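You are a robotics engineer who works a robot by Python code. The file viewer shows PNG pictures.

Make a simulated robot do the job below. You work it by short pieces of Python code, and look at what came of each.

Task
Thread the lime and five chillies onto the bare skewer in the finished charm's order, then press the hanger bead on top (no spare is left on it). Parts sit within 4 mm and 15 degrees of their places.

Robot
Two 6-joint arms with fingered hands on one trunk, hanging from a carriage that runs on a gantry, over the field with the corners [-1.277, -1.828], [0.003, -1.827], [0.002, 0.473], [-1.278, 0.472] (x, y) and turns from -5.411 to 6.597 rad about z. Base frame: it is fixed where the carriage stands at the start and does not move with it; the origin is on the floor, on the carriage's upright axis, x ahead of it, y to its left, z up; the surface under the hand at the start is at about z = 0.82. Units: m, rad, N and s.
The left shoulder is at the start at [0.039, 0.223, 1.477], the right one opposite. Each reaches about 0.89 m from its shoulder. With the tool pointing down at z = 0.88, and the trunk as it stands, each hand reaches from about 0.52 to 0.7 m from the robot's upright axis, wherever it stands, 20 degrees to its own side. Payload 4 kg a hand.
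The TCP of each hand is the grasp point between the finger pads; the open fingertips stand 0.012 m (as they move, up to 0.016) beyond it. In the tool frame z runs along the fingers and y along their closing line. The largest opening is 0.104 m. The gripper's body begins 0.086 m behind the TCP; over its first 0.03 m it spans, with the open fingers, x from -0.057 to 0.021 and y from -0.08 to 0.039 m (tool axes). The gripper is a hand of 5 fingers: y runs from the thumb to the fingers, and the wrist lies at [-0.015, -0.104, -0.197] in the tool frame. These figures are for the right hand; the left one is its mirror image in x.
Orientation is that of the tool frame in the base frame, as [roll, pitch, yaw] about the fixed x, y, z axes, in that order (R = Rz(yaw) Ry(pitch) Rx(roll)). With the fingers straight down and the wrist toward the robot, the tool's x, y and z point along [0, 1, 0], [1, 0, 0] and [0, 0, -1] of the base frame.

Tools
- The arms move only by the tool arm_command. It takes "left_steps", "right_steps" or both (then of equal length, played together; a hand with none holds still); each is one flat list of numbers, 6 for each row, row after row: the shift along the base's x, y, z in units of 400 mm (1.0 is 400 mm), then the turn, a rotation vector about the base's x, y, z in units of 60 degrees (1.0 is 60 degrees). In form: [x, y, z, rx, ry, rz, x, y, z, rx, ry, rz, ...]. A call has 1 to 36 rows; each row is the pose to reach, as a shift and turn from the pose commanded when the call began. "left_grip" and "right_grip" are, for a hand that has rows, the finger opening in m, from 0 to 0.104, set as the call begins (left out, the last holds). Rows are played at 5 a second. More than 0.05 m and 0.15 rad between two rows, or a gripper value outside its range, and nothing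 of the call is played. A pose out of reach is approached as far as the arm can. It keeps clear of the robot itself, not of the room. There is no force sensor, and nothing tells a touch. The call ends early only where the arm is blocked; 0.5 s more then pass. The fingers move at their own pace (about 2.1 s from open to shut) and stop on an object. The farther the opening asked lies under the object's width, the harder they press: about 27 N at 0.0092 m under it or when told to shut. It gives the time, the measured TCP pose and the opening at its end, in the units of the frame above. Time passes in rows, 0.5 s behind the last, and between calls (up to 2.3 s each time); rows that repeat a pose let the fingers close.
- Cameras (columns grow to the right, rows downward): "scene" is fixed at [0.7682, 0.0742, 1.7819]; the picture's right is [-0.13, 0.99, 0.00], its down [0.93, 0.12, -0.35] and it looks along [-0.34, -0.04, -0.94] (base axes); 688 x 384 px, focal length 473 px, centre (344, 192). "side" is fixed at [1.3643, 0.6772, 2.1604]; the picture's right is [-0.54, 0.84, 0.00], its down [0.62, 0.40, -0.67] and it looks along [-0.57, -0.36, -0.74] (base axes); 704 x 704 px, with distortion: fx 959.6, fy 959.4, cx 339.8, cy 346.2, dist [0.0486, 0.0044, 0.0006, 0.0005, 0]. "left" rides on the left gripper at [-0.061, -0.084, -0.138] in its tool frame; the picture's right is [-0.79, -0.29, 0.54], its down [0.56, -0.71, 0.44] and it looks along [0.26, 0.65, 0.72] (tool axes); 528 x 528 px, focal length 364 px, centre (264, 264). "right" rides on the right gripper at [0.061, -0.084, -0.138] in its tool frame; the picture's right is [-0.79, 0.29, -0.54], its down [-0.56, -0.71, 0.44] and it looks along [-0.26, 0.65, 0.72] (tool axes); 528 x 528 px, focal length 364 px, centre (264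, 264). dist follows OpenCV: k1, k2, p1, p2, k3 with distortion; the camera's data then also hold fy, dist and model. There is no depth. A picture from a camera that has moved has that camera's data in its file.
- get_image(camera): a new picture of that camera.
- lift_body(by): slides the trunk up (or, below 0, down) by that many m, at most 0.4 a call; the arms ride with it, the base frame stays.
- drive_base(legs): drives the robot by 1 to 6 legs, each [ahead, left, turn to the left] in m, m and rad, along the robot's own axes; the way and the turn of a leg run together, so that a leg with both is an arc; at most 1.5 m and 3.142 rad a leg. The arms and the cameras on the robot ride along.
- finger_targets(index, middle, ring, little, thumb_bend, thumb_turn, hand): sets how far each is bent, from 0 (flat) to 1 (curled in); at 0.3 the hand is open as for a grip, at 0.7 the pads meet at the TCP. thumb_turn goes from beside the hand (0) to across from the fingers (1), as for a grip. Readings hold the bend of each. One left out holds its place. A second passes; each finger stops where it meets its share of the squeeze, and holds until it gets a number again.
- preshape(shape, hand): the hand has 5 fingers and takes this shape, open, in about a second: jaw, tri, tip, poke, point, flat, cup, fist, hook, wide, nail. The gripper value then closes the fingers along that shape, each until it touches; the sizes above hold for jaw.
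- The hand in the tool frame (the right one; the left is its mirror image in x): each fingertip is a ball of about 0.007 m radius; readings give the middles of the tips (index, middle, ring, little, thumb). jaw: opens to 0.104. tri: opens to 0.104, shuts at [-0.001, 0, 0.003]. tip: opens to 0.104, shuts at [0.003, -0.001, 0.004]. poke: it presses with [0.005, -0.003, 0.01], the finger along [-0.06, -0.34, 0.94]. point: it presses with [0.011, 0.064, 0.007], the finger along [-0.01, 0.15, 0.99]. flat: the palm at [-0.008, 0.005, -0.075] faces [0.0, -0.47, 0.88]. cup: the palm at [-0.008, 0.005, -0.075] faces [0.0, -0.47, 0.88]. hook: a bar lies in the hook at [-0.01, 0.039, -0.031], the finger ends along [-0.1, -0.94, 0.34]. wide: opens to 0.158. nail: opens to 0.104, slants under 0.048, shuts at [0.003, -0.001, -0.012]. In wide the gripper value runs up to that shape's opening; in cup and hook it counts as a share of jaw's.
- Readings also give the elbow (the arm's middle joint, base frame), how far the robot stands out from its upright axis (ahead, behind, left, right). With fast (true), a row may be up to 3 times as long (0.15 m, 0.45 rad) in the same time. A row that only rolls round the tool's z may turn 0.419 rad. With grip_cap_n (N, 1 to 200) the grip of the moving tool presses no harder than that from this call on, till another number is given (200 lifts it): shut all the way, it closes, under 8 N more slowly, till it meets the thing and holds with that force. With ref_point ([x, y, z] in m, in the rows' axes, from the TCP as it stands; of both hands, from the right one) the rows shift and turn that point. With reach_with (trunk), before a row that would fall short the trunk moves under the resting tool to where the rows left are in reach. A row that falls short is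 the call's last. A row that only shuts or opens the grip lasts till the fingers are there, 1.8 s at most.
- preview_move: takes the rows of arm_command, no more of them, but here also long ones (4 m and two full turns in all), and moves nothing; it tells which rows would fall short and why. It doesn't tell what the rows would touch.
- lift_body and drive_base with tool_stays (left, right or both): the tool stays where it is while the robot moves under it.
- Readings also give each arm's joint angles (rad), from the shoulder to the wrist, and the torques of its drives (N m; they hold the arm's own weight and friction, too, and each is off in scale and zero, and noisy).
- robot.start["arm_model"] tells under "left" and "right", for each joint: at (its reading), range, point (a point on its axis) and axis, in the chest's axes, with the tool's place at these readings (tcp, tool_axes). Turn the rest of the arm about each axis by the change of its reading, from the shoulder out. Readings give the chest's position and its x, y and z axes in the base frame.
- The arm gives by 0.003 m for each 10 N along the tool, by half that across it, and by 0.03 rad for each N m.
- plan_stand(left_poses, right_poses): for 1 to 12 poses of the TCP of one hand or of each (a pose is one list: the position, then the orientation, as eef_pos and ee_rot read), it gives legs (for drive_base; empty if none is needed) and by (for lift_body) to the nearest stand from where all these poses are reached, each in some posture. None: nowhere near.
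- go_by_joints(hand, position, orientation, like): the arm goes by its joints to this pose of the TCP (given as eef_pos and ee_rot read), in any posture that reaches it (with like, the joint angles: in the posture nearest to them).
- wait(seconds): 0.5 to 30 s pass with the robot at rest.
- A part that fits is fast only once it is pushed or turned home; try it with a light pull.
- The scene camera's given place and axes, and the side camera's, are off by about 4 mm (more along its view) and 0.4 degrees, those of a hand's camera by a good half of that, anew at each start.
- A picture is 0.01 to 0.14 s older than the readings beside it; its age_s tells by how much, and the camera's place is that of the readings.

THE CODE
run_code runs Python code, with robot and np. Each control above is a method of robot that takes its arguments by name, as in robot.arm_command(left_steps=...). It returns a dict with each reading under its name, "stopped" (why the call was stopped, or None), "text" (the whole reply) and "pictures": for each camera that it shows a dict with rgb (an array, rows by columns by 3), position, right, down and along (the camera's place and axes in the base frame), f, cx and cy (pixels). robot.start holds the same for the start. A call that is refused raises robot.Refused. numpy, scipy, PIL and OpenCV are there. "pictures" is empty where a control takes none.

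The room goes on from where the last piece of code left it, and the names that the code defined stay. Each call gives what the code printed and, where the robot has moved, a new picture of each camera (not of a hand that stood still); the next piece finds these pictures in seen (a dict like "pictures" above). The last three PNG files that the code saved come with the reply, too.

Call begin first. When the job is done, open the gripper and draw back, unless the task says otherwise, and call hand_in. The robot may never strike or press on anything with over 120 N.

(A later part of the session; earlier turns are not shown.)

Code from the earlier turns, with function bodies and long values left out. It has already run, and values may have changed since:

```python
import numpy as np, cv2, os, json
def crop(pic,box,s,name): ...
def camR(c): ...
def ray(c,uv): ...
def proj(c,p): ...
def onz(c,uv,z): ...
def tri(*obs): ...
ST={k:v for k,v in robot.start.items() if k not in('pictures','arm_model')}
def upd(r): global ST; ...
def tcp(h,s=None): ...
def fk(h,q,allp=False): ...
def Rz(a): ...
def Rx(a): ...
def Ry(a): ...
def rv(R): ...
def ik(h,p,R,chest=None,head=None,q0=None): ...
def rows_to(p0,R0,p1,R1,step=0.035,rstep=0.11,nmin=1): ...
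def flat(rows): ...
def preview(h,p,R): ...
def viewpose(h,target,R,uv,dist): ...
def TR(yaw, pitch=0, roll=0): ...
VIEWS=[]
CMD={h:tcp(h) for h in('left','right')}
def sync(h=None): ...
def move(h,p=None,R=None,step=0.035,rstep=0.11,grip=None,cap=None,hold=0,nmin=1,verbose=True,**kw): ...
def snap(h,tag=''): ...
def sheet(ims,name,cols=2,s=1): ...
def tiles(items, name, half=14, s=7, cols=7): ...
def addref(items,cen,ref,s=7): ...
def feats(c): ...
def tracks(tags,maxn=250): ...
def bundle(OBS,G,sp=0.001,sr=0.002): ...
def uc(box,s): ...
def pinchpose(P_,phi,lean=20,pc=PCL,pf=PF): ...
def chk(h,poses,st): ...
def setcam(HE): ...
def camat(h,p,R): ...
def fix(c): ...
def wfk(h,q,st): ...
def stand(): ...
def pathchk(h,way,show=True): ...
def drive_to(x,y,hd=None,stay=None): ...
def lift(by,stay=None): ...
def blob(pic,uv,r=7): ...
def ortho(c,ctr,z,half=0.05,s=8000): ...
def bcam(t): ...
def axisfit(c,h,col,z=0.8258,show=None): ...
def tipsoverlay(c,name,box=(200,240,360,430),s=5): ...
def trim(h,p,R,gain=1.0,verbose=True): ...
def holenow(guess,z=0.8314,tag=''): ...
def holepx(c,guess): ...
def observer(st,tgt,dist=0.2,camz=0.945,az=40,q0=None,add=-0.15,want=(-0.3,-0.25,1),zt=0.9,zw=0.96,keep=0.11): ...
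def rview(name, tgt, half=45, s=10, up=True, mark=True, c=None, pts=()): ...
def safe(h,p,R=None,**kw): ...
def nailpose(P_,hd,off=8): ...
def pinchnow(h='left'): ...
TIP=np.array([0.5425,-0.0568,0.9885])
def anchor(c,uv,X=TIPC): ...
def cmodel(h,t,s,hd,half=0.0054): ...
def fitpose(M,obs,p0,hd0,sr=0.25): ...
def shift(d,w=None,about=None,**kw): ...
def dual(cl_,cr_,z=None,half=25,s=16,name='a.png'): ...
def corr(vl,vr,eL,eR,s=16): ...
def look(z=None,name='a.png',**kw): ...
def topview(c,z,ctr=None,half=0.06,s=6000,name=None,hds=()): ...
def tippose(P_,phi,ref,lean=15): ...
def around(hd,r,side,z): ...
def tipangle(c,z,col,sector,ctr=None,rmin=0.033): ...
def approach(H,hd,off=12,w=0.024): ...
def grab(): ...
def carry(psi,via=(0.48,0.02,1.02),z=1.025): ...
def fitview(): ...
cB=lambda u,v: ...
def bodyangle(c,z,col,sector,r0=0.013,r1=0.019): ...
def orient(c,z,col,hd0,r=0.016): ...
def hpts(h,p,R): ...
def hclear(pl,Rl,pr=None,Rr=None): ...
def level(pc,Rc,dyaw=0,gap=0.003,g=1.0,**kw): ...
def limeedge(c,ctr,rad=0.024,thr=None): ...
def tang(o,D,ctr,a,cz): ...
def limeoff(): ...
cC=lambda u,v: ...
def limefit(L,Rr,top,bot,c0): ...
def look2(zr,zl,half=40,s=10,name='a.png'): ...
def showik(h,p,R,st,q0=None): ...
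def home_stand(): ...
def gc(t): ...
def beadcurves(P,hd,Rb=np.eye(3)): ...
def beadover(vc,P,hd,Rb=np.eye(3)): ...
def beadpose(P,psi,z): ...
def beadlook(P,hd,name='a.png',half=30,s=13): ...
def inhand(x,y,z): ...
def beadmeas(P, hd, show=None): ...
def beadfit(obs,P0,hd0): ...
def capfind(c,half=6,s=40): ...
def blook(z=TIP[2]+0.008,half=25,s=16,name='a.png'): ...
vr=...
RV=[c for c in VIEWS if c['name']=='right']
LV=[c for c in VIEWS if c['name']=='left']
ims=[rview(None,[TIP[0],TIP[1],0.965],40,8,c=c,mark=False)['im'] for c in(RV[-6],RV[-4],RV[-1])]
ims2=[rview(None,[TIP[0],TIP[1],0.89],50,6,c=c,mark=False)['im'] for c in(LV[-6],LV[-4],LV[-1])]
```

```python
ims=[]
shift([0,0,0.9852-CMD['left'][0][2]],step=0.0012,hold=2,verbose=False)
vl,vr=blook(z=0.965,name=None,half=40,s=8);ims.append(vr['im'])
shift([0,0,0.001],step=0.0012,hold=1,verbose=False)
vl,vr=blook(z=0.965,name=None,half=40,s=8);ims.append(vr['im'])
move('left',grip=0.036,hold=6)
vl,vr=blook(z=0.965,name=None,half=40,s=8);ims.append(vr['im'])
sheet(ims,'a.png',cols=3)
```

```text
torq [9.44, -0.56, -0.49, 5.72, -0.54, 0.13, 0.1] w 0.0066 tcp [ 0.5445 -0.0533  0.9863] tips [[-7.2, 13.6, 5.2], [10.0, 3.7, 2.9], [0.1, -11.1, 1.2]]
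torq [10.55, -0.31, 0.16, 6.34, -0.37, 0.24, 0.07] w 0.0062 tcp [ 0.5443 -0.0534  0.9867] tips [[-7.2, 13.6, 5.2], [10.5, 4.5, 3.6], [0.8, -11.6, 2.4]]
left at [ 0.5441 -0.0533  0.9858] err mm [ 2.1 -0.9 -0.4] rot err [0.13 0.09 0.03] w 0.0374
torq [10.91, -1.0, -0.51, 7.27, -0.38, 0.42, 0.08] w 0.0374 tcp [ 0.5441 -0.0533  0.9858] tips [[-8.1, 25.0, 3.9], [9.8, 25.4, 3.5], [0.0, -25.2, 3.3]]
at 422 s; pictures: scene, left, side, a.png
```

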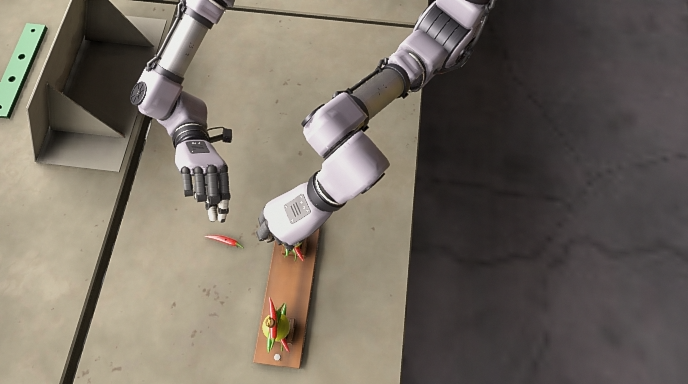

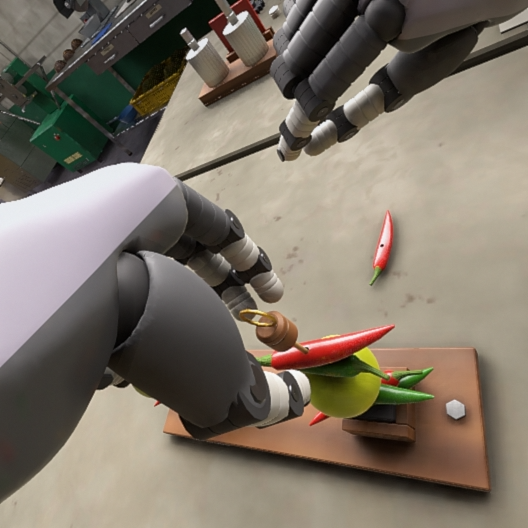

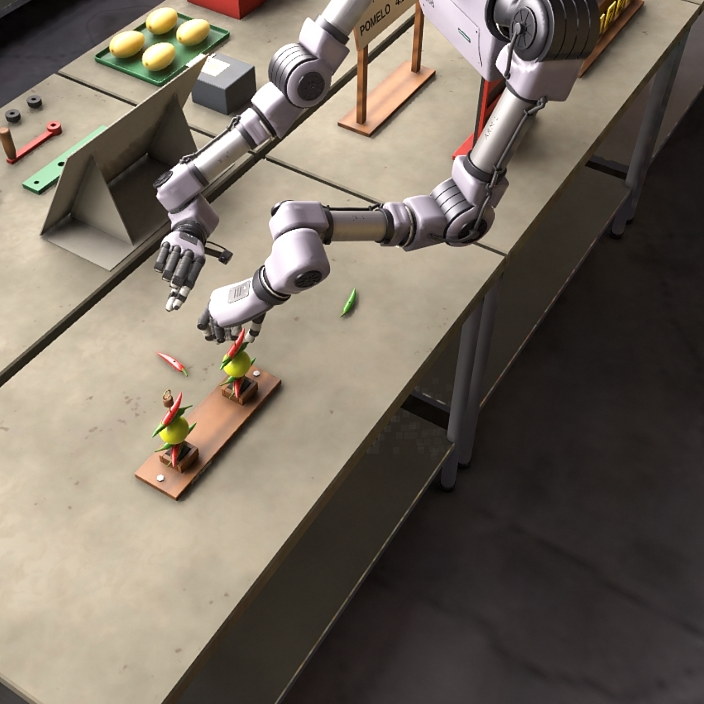

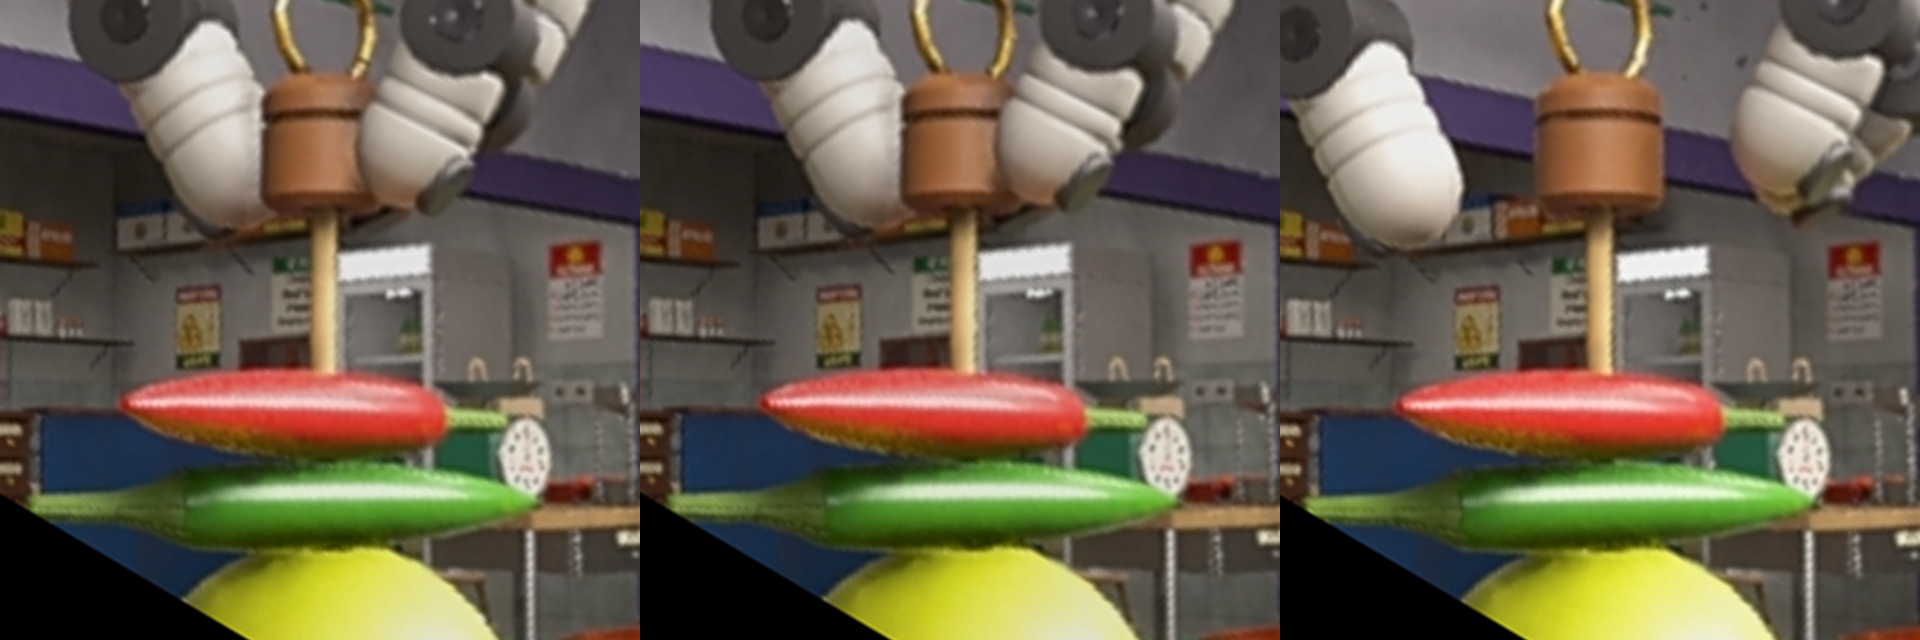

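```python
shift([0,0,0.07],step=0.01)
f0=snap('left')
w1=([0.58,0.06,1.05],TR(-60,0,0));w2=([0.60,0.09,0.93],TR(-55,0,0))
print(pathchk('left',[w1,w2]))
safe('left',*w1);safe('left',*w2)
f1=snap('left');fr=snap('right')
MC=np.array([0.7128,-0.0572,0.93]);NC=np.array([TIP[0],TIP[1],0.93])
print(proj(fix(f1),MC),proj(fix(f1),NC))
sheet([rview(None,NC,100,4,c=f1,mark=False)['im'],rview(None,MC,100,4,c=f1,mark=False)['im'],rview(None,NC,100,4,c=fr,mark=False)['im'],rview(None,MC,100,4,c=fr,mark=False)['im']],'a.png')
```

```text
left at [ 0.5451 -0.0535  1.0561] err mm [ 3.1 -1.1 -0.1] rot err [0.13 0.09 0.03] w 0.0374
left margin 0.48 err 0.0 maxdq 0.21 q [ 0.17  0.28  0.    1.93  0.52 -1.47 -0.3 ] wrist [0.541 0.158 1.247] elbow [0.275 0.292 1.131]
left margin 0.66 err 0.0 maxdq 0.12 q [ 0.1   0.28  0.    1.62  0.52 -1.11 -0.39] wrist [0.552 0.184 1.127] elbow [0.257 0.305 1.126]
True
left at [0.5815 0.0608 1.0503] err mm [1.5 0.8 0.3] rot err [0.24 0.34 0.08] w 0.0374
left at [0.6037 0.0912 0.9298] err mm [ 3.7  1.2 -0.2] rot err [ 0.17  0.12 -0.11] w 0.0374
[196.0063 146.669 ] [423.0381  70.8377]
at 426 s; pictures: scene, left, side, a.png
```

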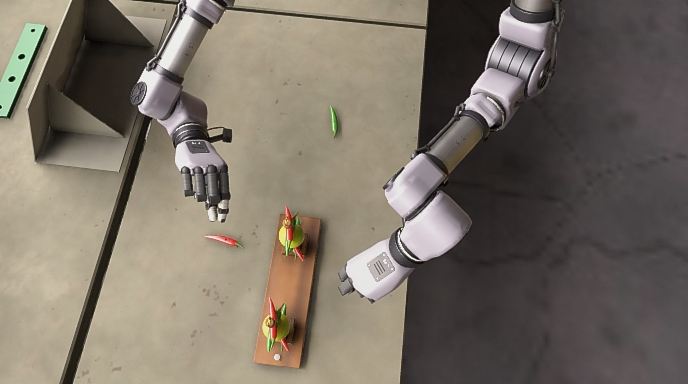

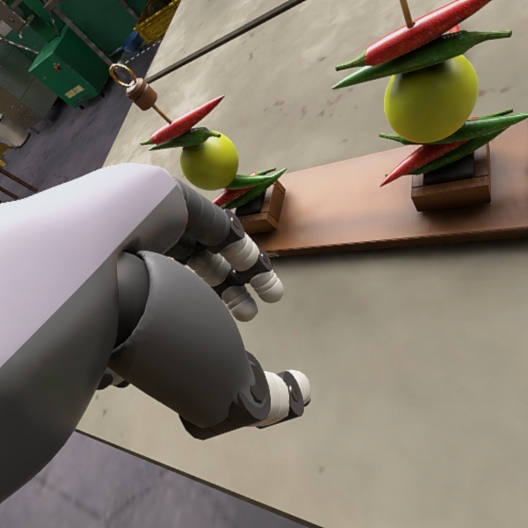

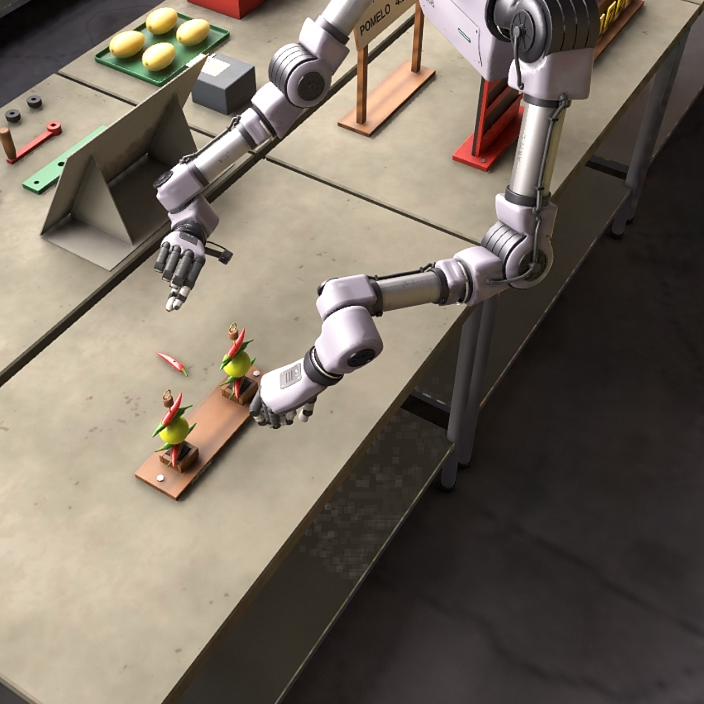

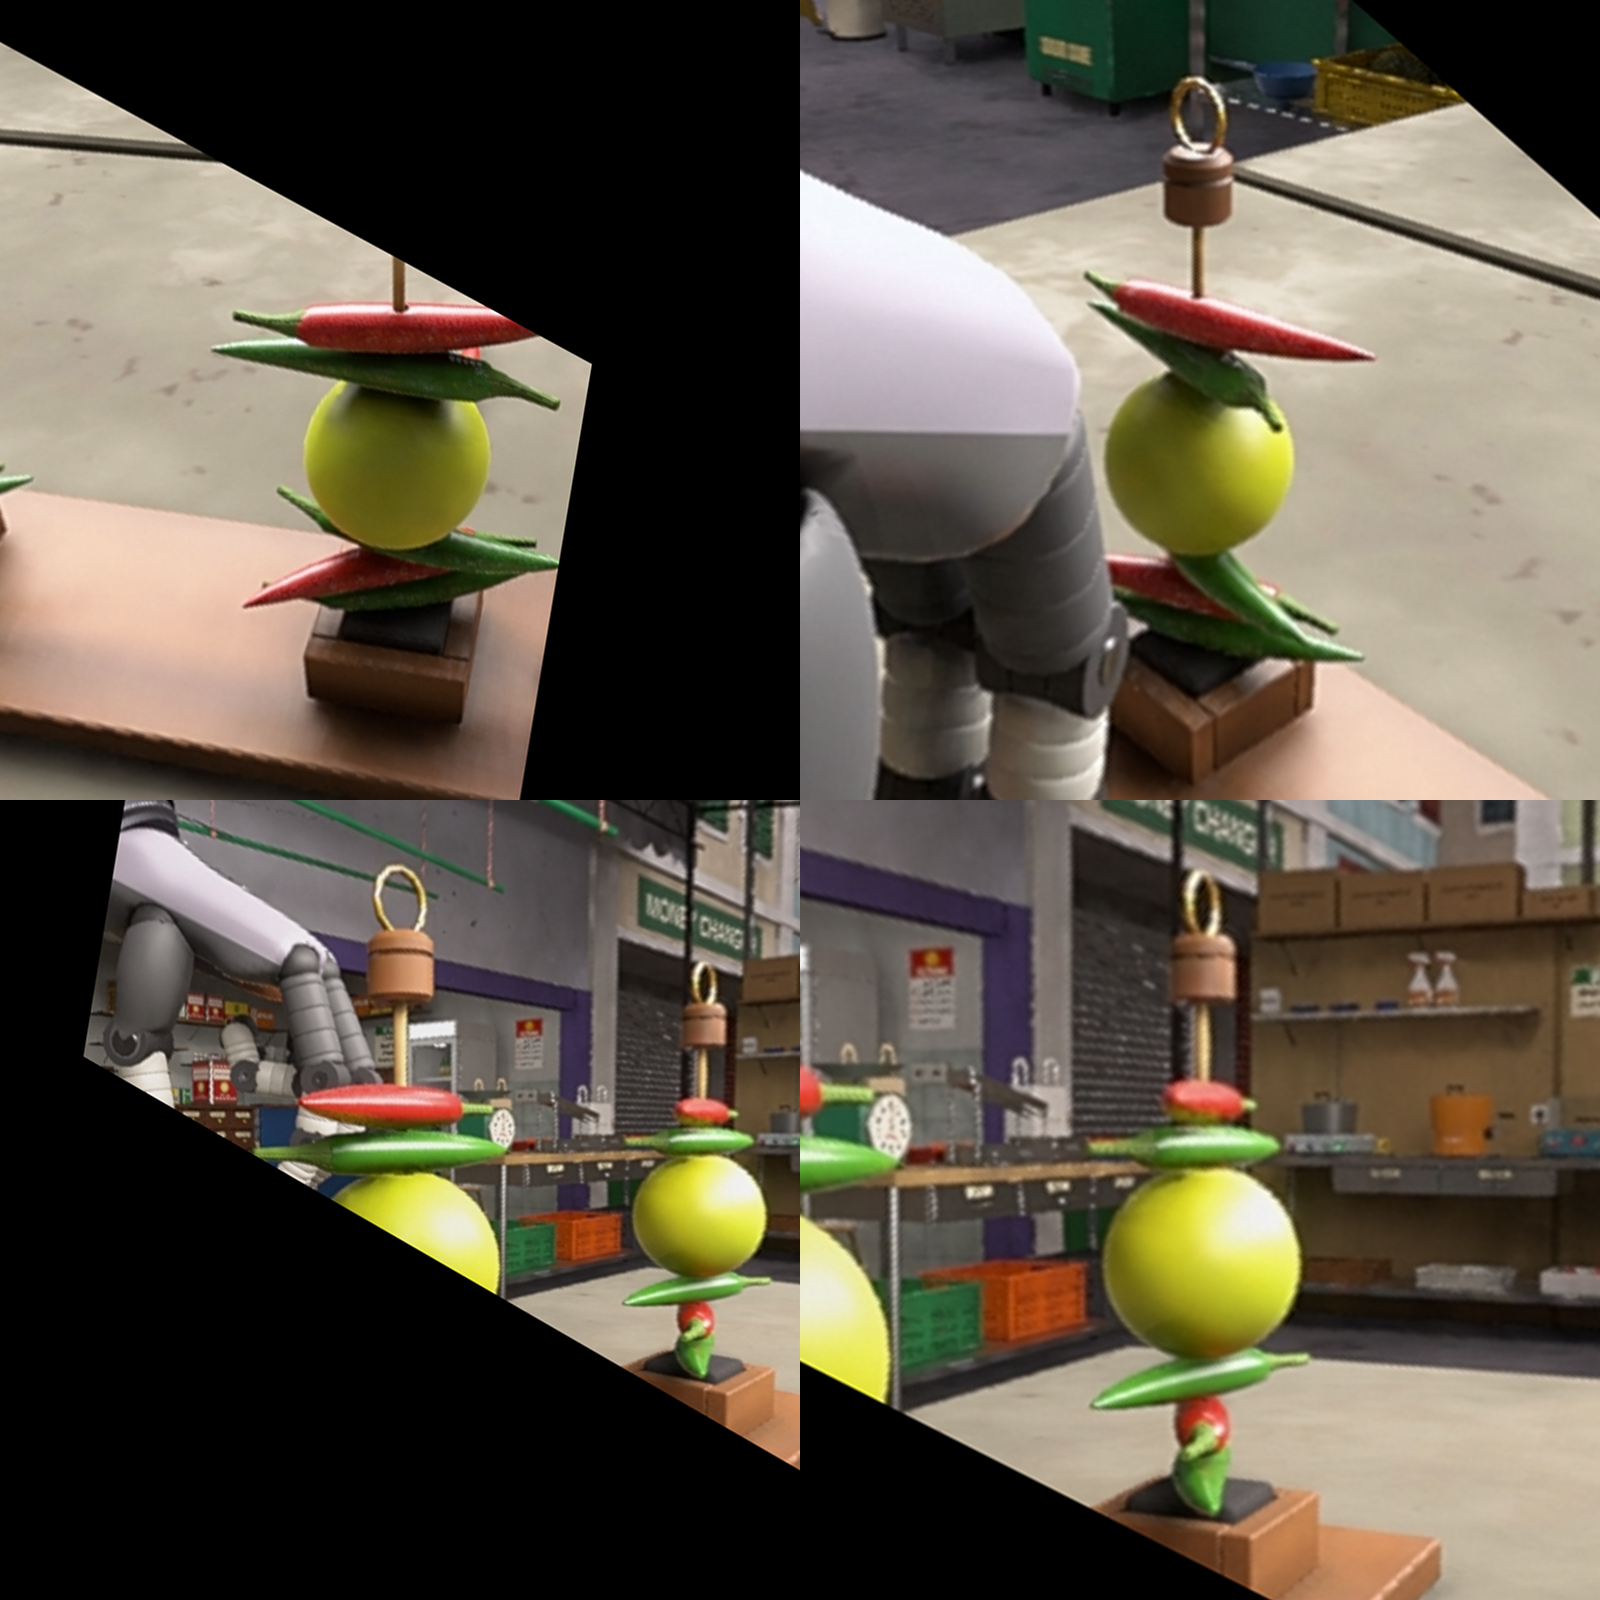

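```python
D=NC-MC
pl=CMD['left'][0]+D;pr=CMD['right'][0]+D
print(pathchk('left',[(pl,CMD['left'][1])]),pathchk('right',[(pr,CMD['right'][1])]),hclear(pl,CMD['left'][1],pr,CMD['right'][1]))
safe('left',pl)
g1=snap('left')
try:
    safe('right',pr);gr=snap('right')
except Exception as e: print(e);gr=snap('right')
sheet([rview(None,NC,100,4,c=g1,mark=False)['im'],rview(None,MC,100,4,c=f1,mark=False)['im'],rview(None,NC,100,4,c=gr,mark=False)['im'],rview(None,MC,100,4,c=fr,mark=False)['im']],'a.png')
```

```text
left margin 0.43 err 0.0 maxdq 0.15 q [-0.31  0.02  0.    2.07  0.25 -1.15 -0.38] wrist [0.382 0.185 1.127] elbow [0.091 0.311 1.115]
right margin 0.3 err 0.0 maxdq 0.47 q [ 0.    0.02  0.    1.48  1.82 -1.14 -2.24] wrist [ 0.177 -0.29   0.99 ] elbow [-0.078 -0.132  1.107]
True True 0.207
left at [0.4327 0.0899 0.9325] err mm [ 3.  -0.5  2.5] rot err [ 0.07  0.05 -0.05] w 0.0374
right at [ 0.3743 -0.1822  0.9894] err mm [ 1.1 -0.1  0.9] rot err [0.12 0.03 0.04] w 0.0114
at 430 s; pictures: scene, right, left, side, a.png
```

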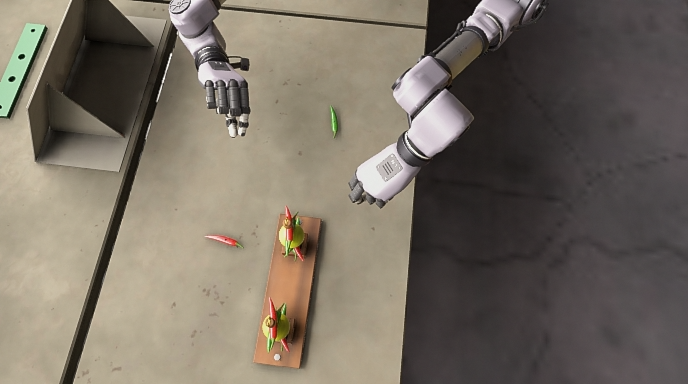

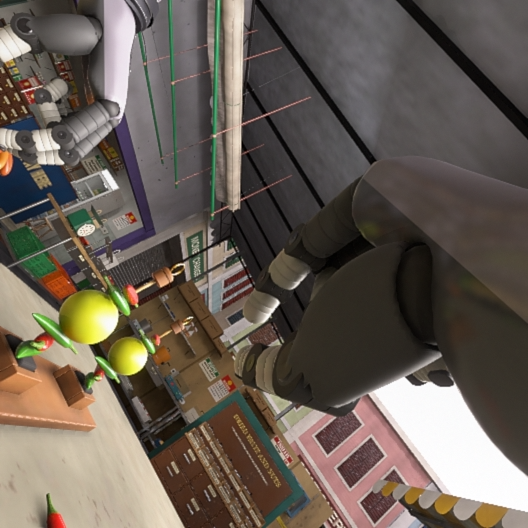

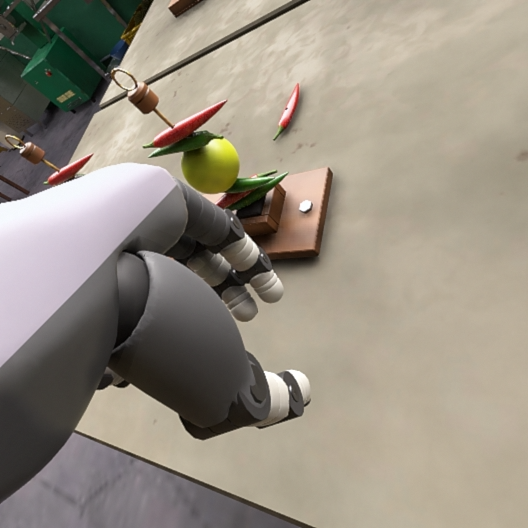

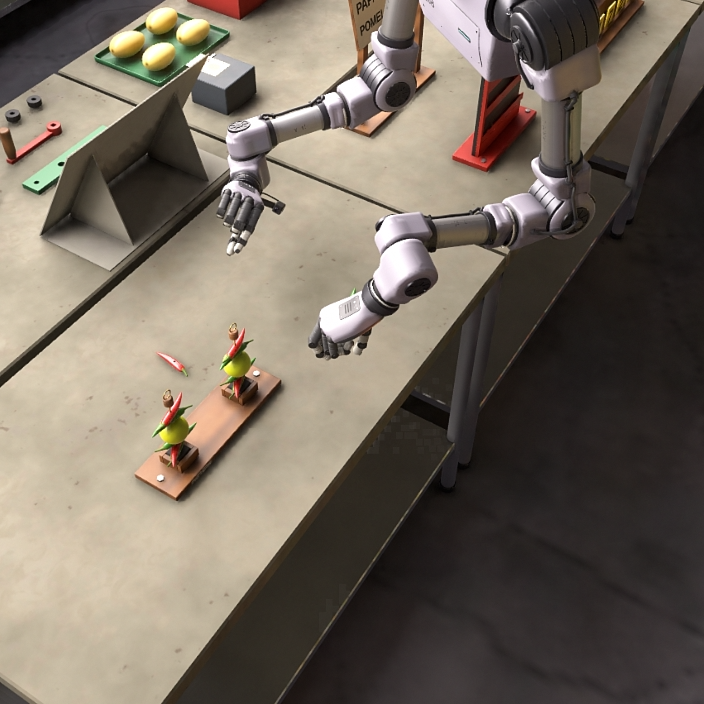

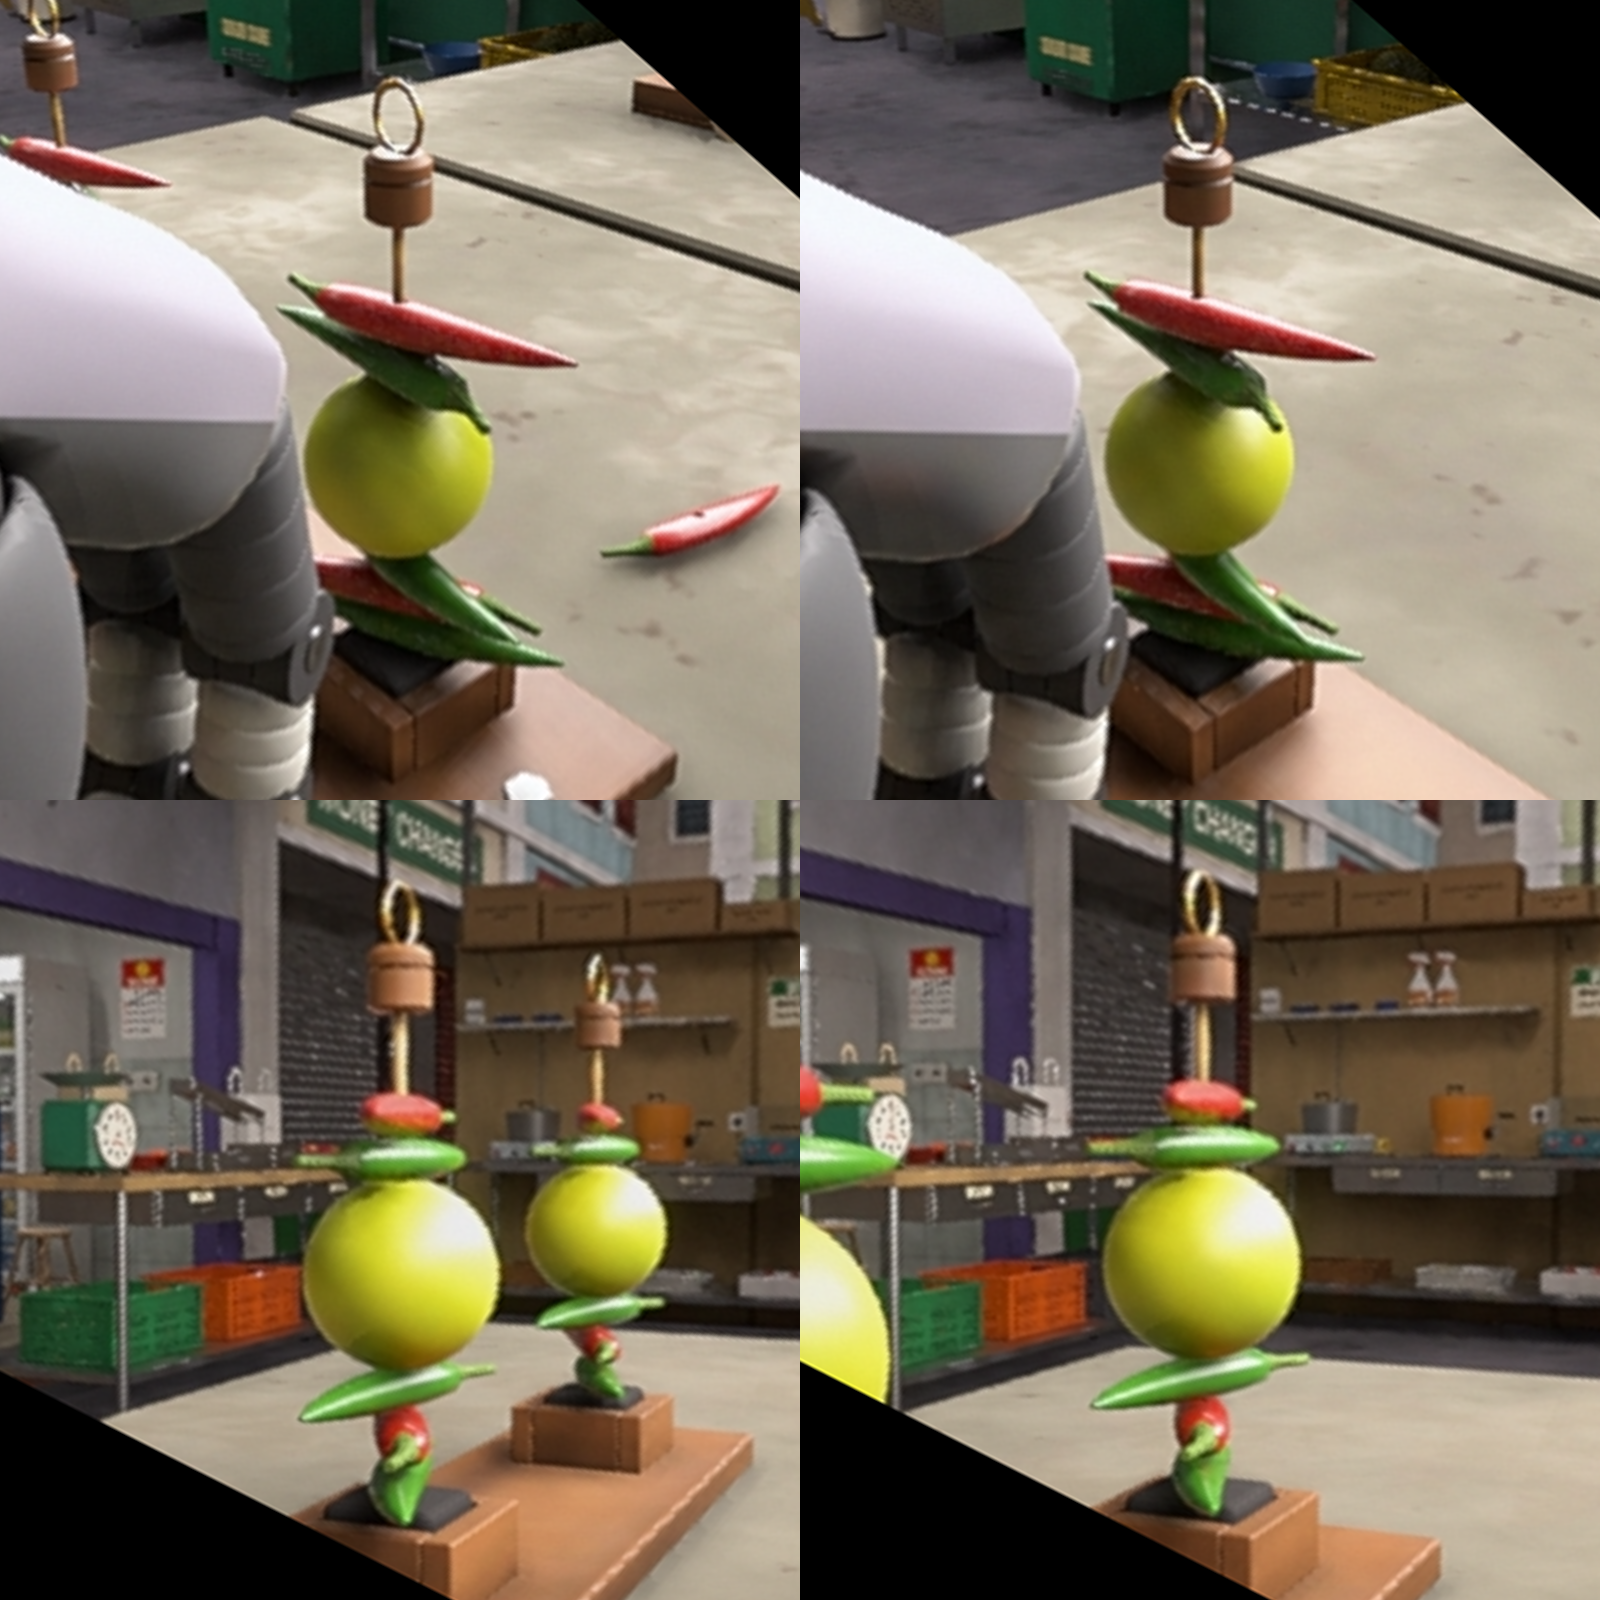

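```python
safe('left',[0.41,0.15,1.05],grip=0.09)
safe('right',CMD['right'][0]+[0.0,-0.04,0.12],grip=0.09)
upd(robot.wait(seconds=3))
cs=snap('scene');cd=snap('side')
s0=robot.start['pictures']
sheet([s0['side']['rgb'],cd['rgb'],s0['scene']['rgb'],cs['rgb']],'a.png',cols=2,s=1.3)
print(ST['left_width'],ST['right_width'],tcp('left')[0],tcp('right')[0])
```

```text
left at [0.4114 0.1487 1.0511] err mm [ 1.4 -1.3  1.1] rot err [0.12 0.09 0.01] w 0.0888
right at [ 0.3721 -0.2219  1.1089] err mm [-1.1  0.2  0.4] rot err [0.   0.14 0.08] w 0.0747
0.0889 0.0914 [0.4125 0.1495 1.0516] [ 0.3722 -0.2219  1.1085]
at 435 s; pictures: scene, right, left, side, a.png
```

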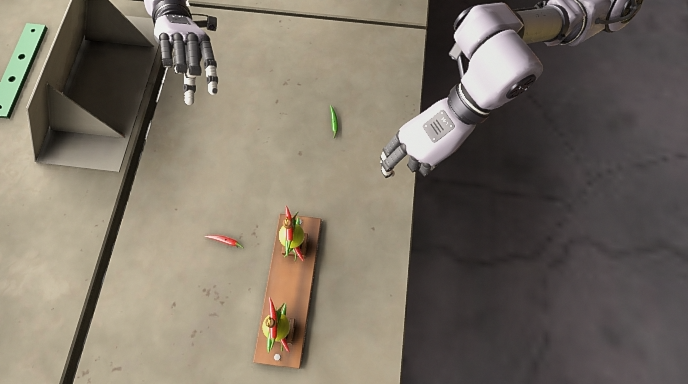

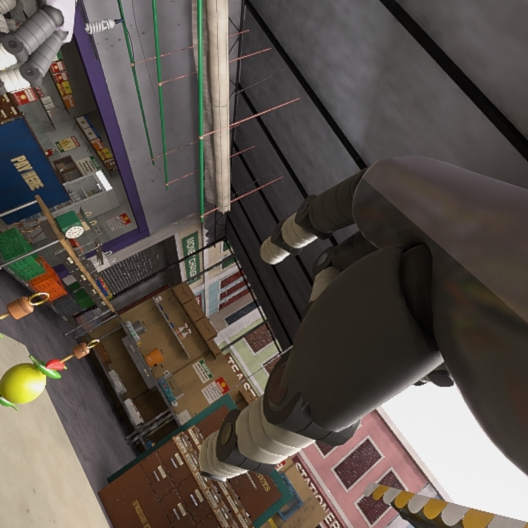

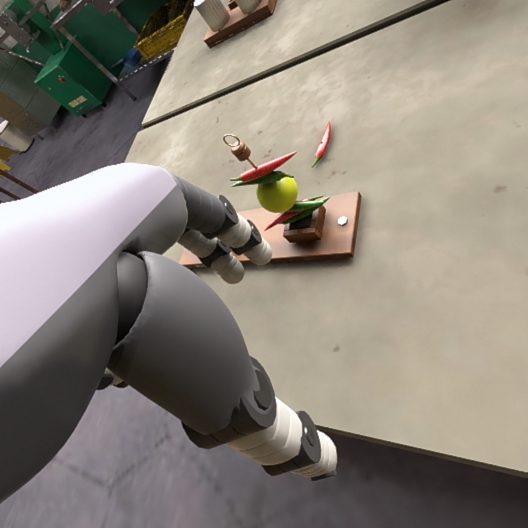

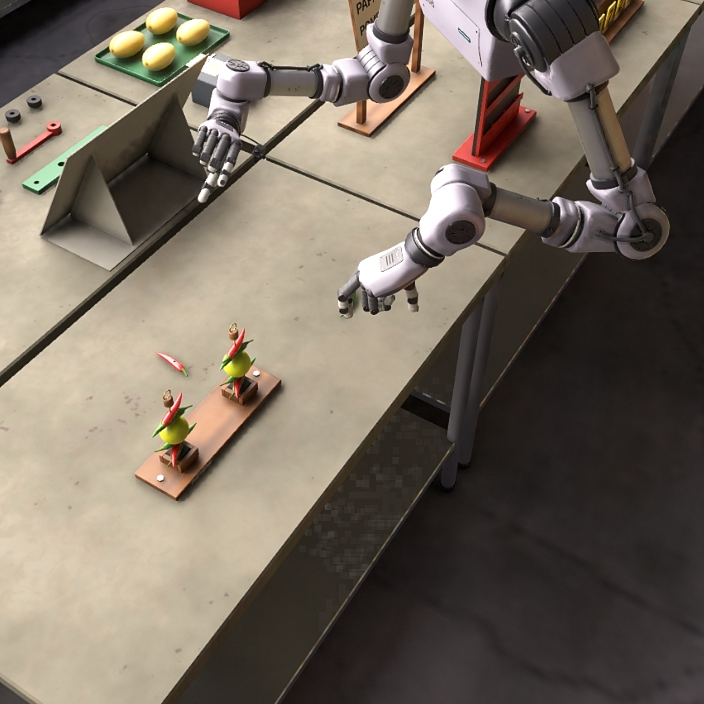

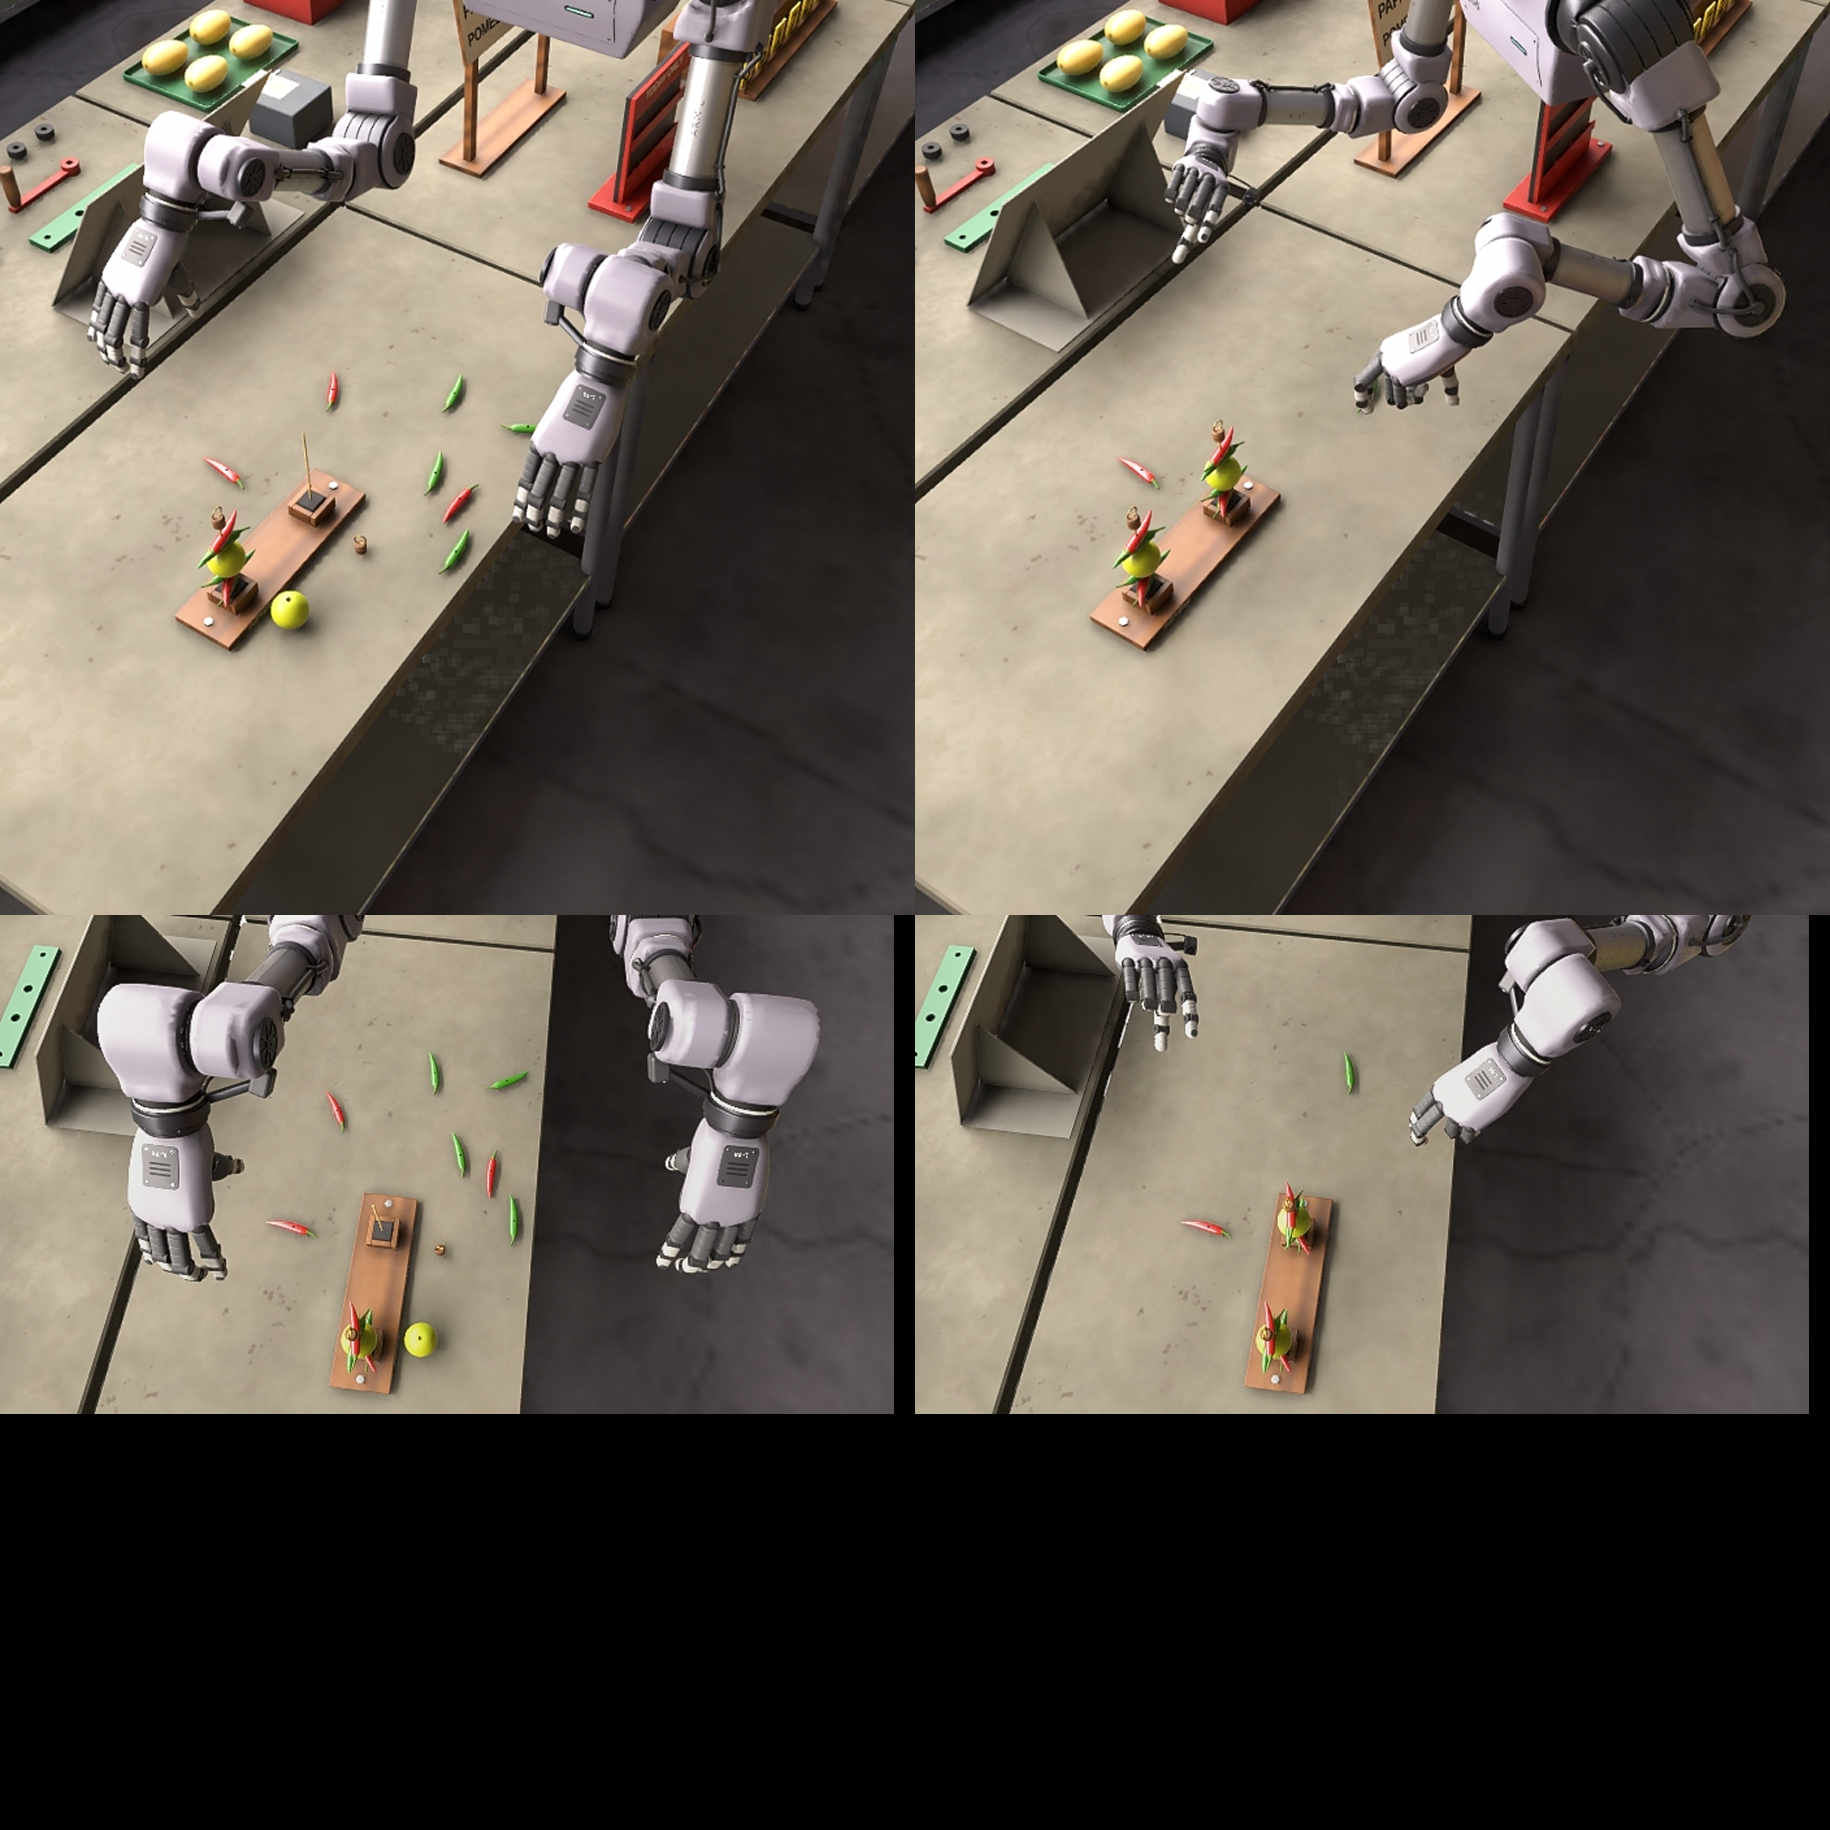

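Request:
hand_in()

```text
Handed in.
```

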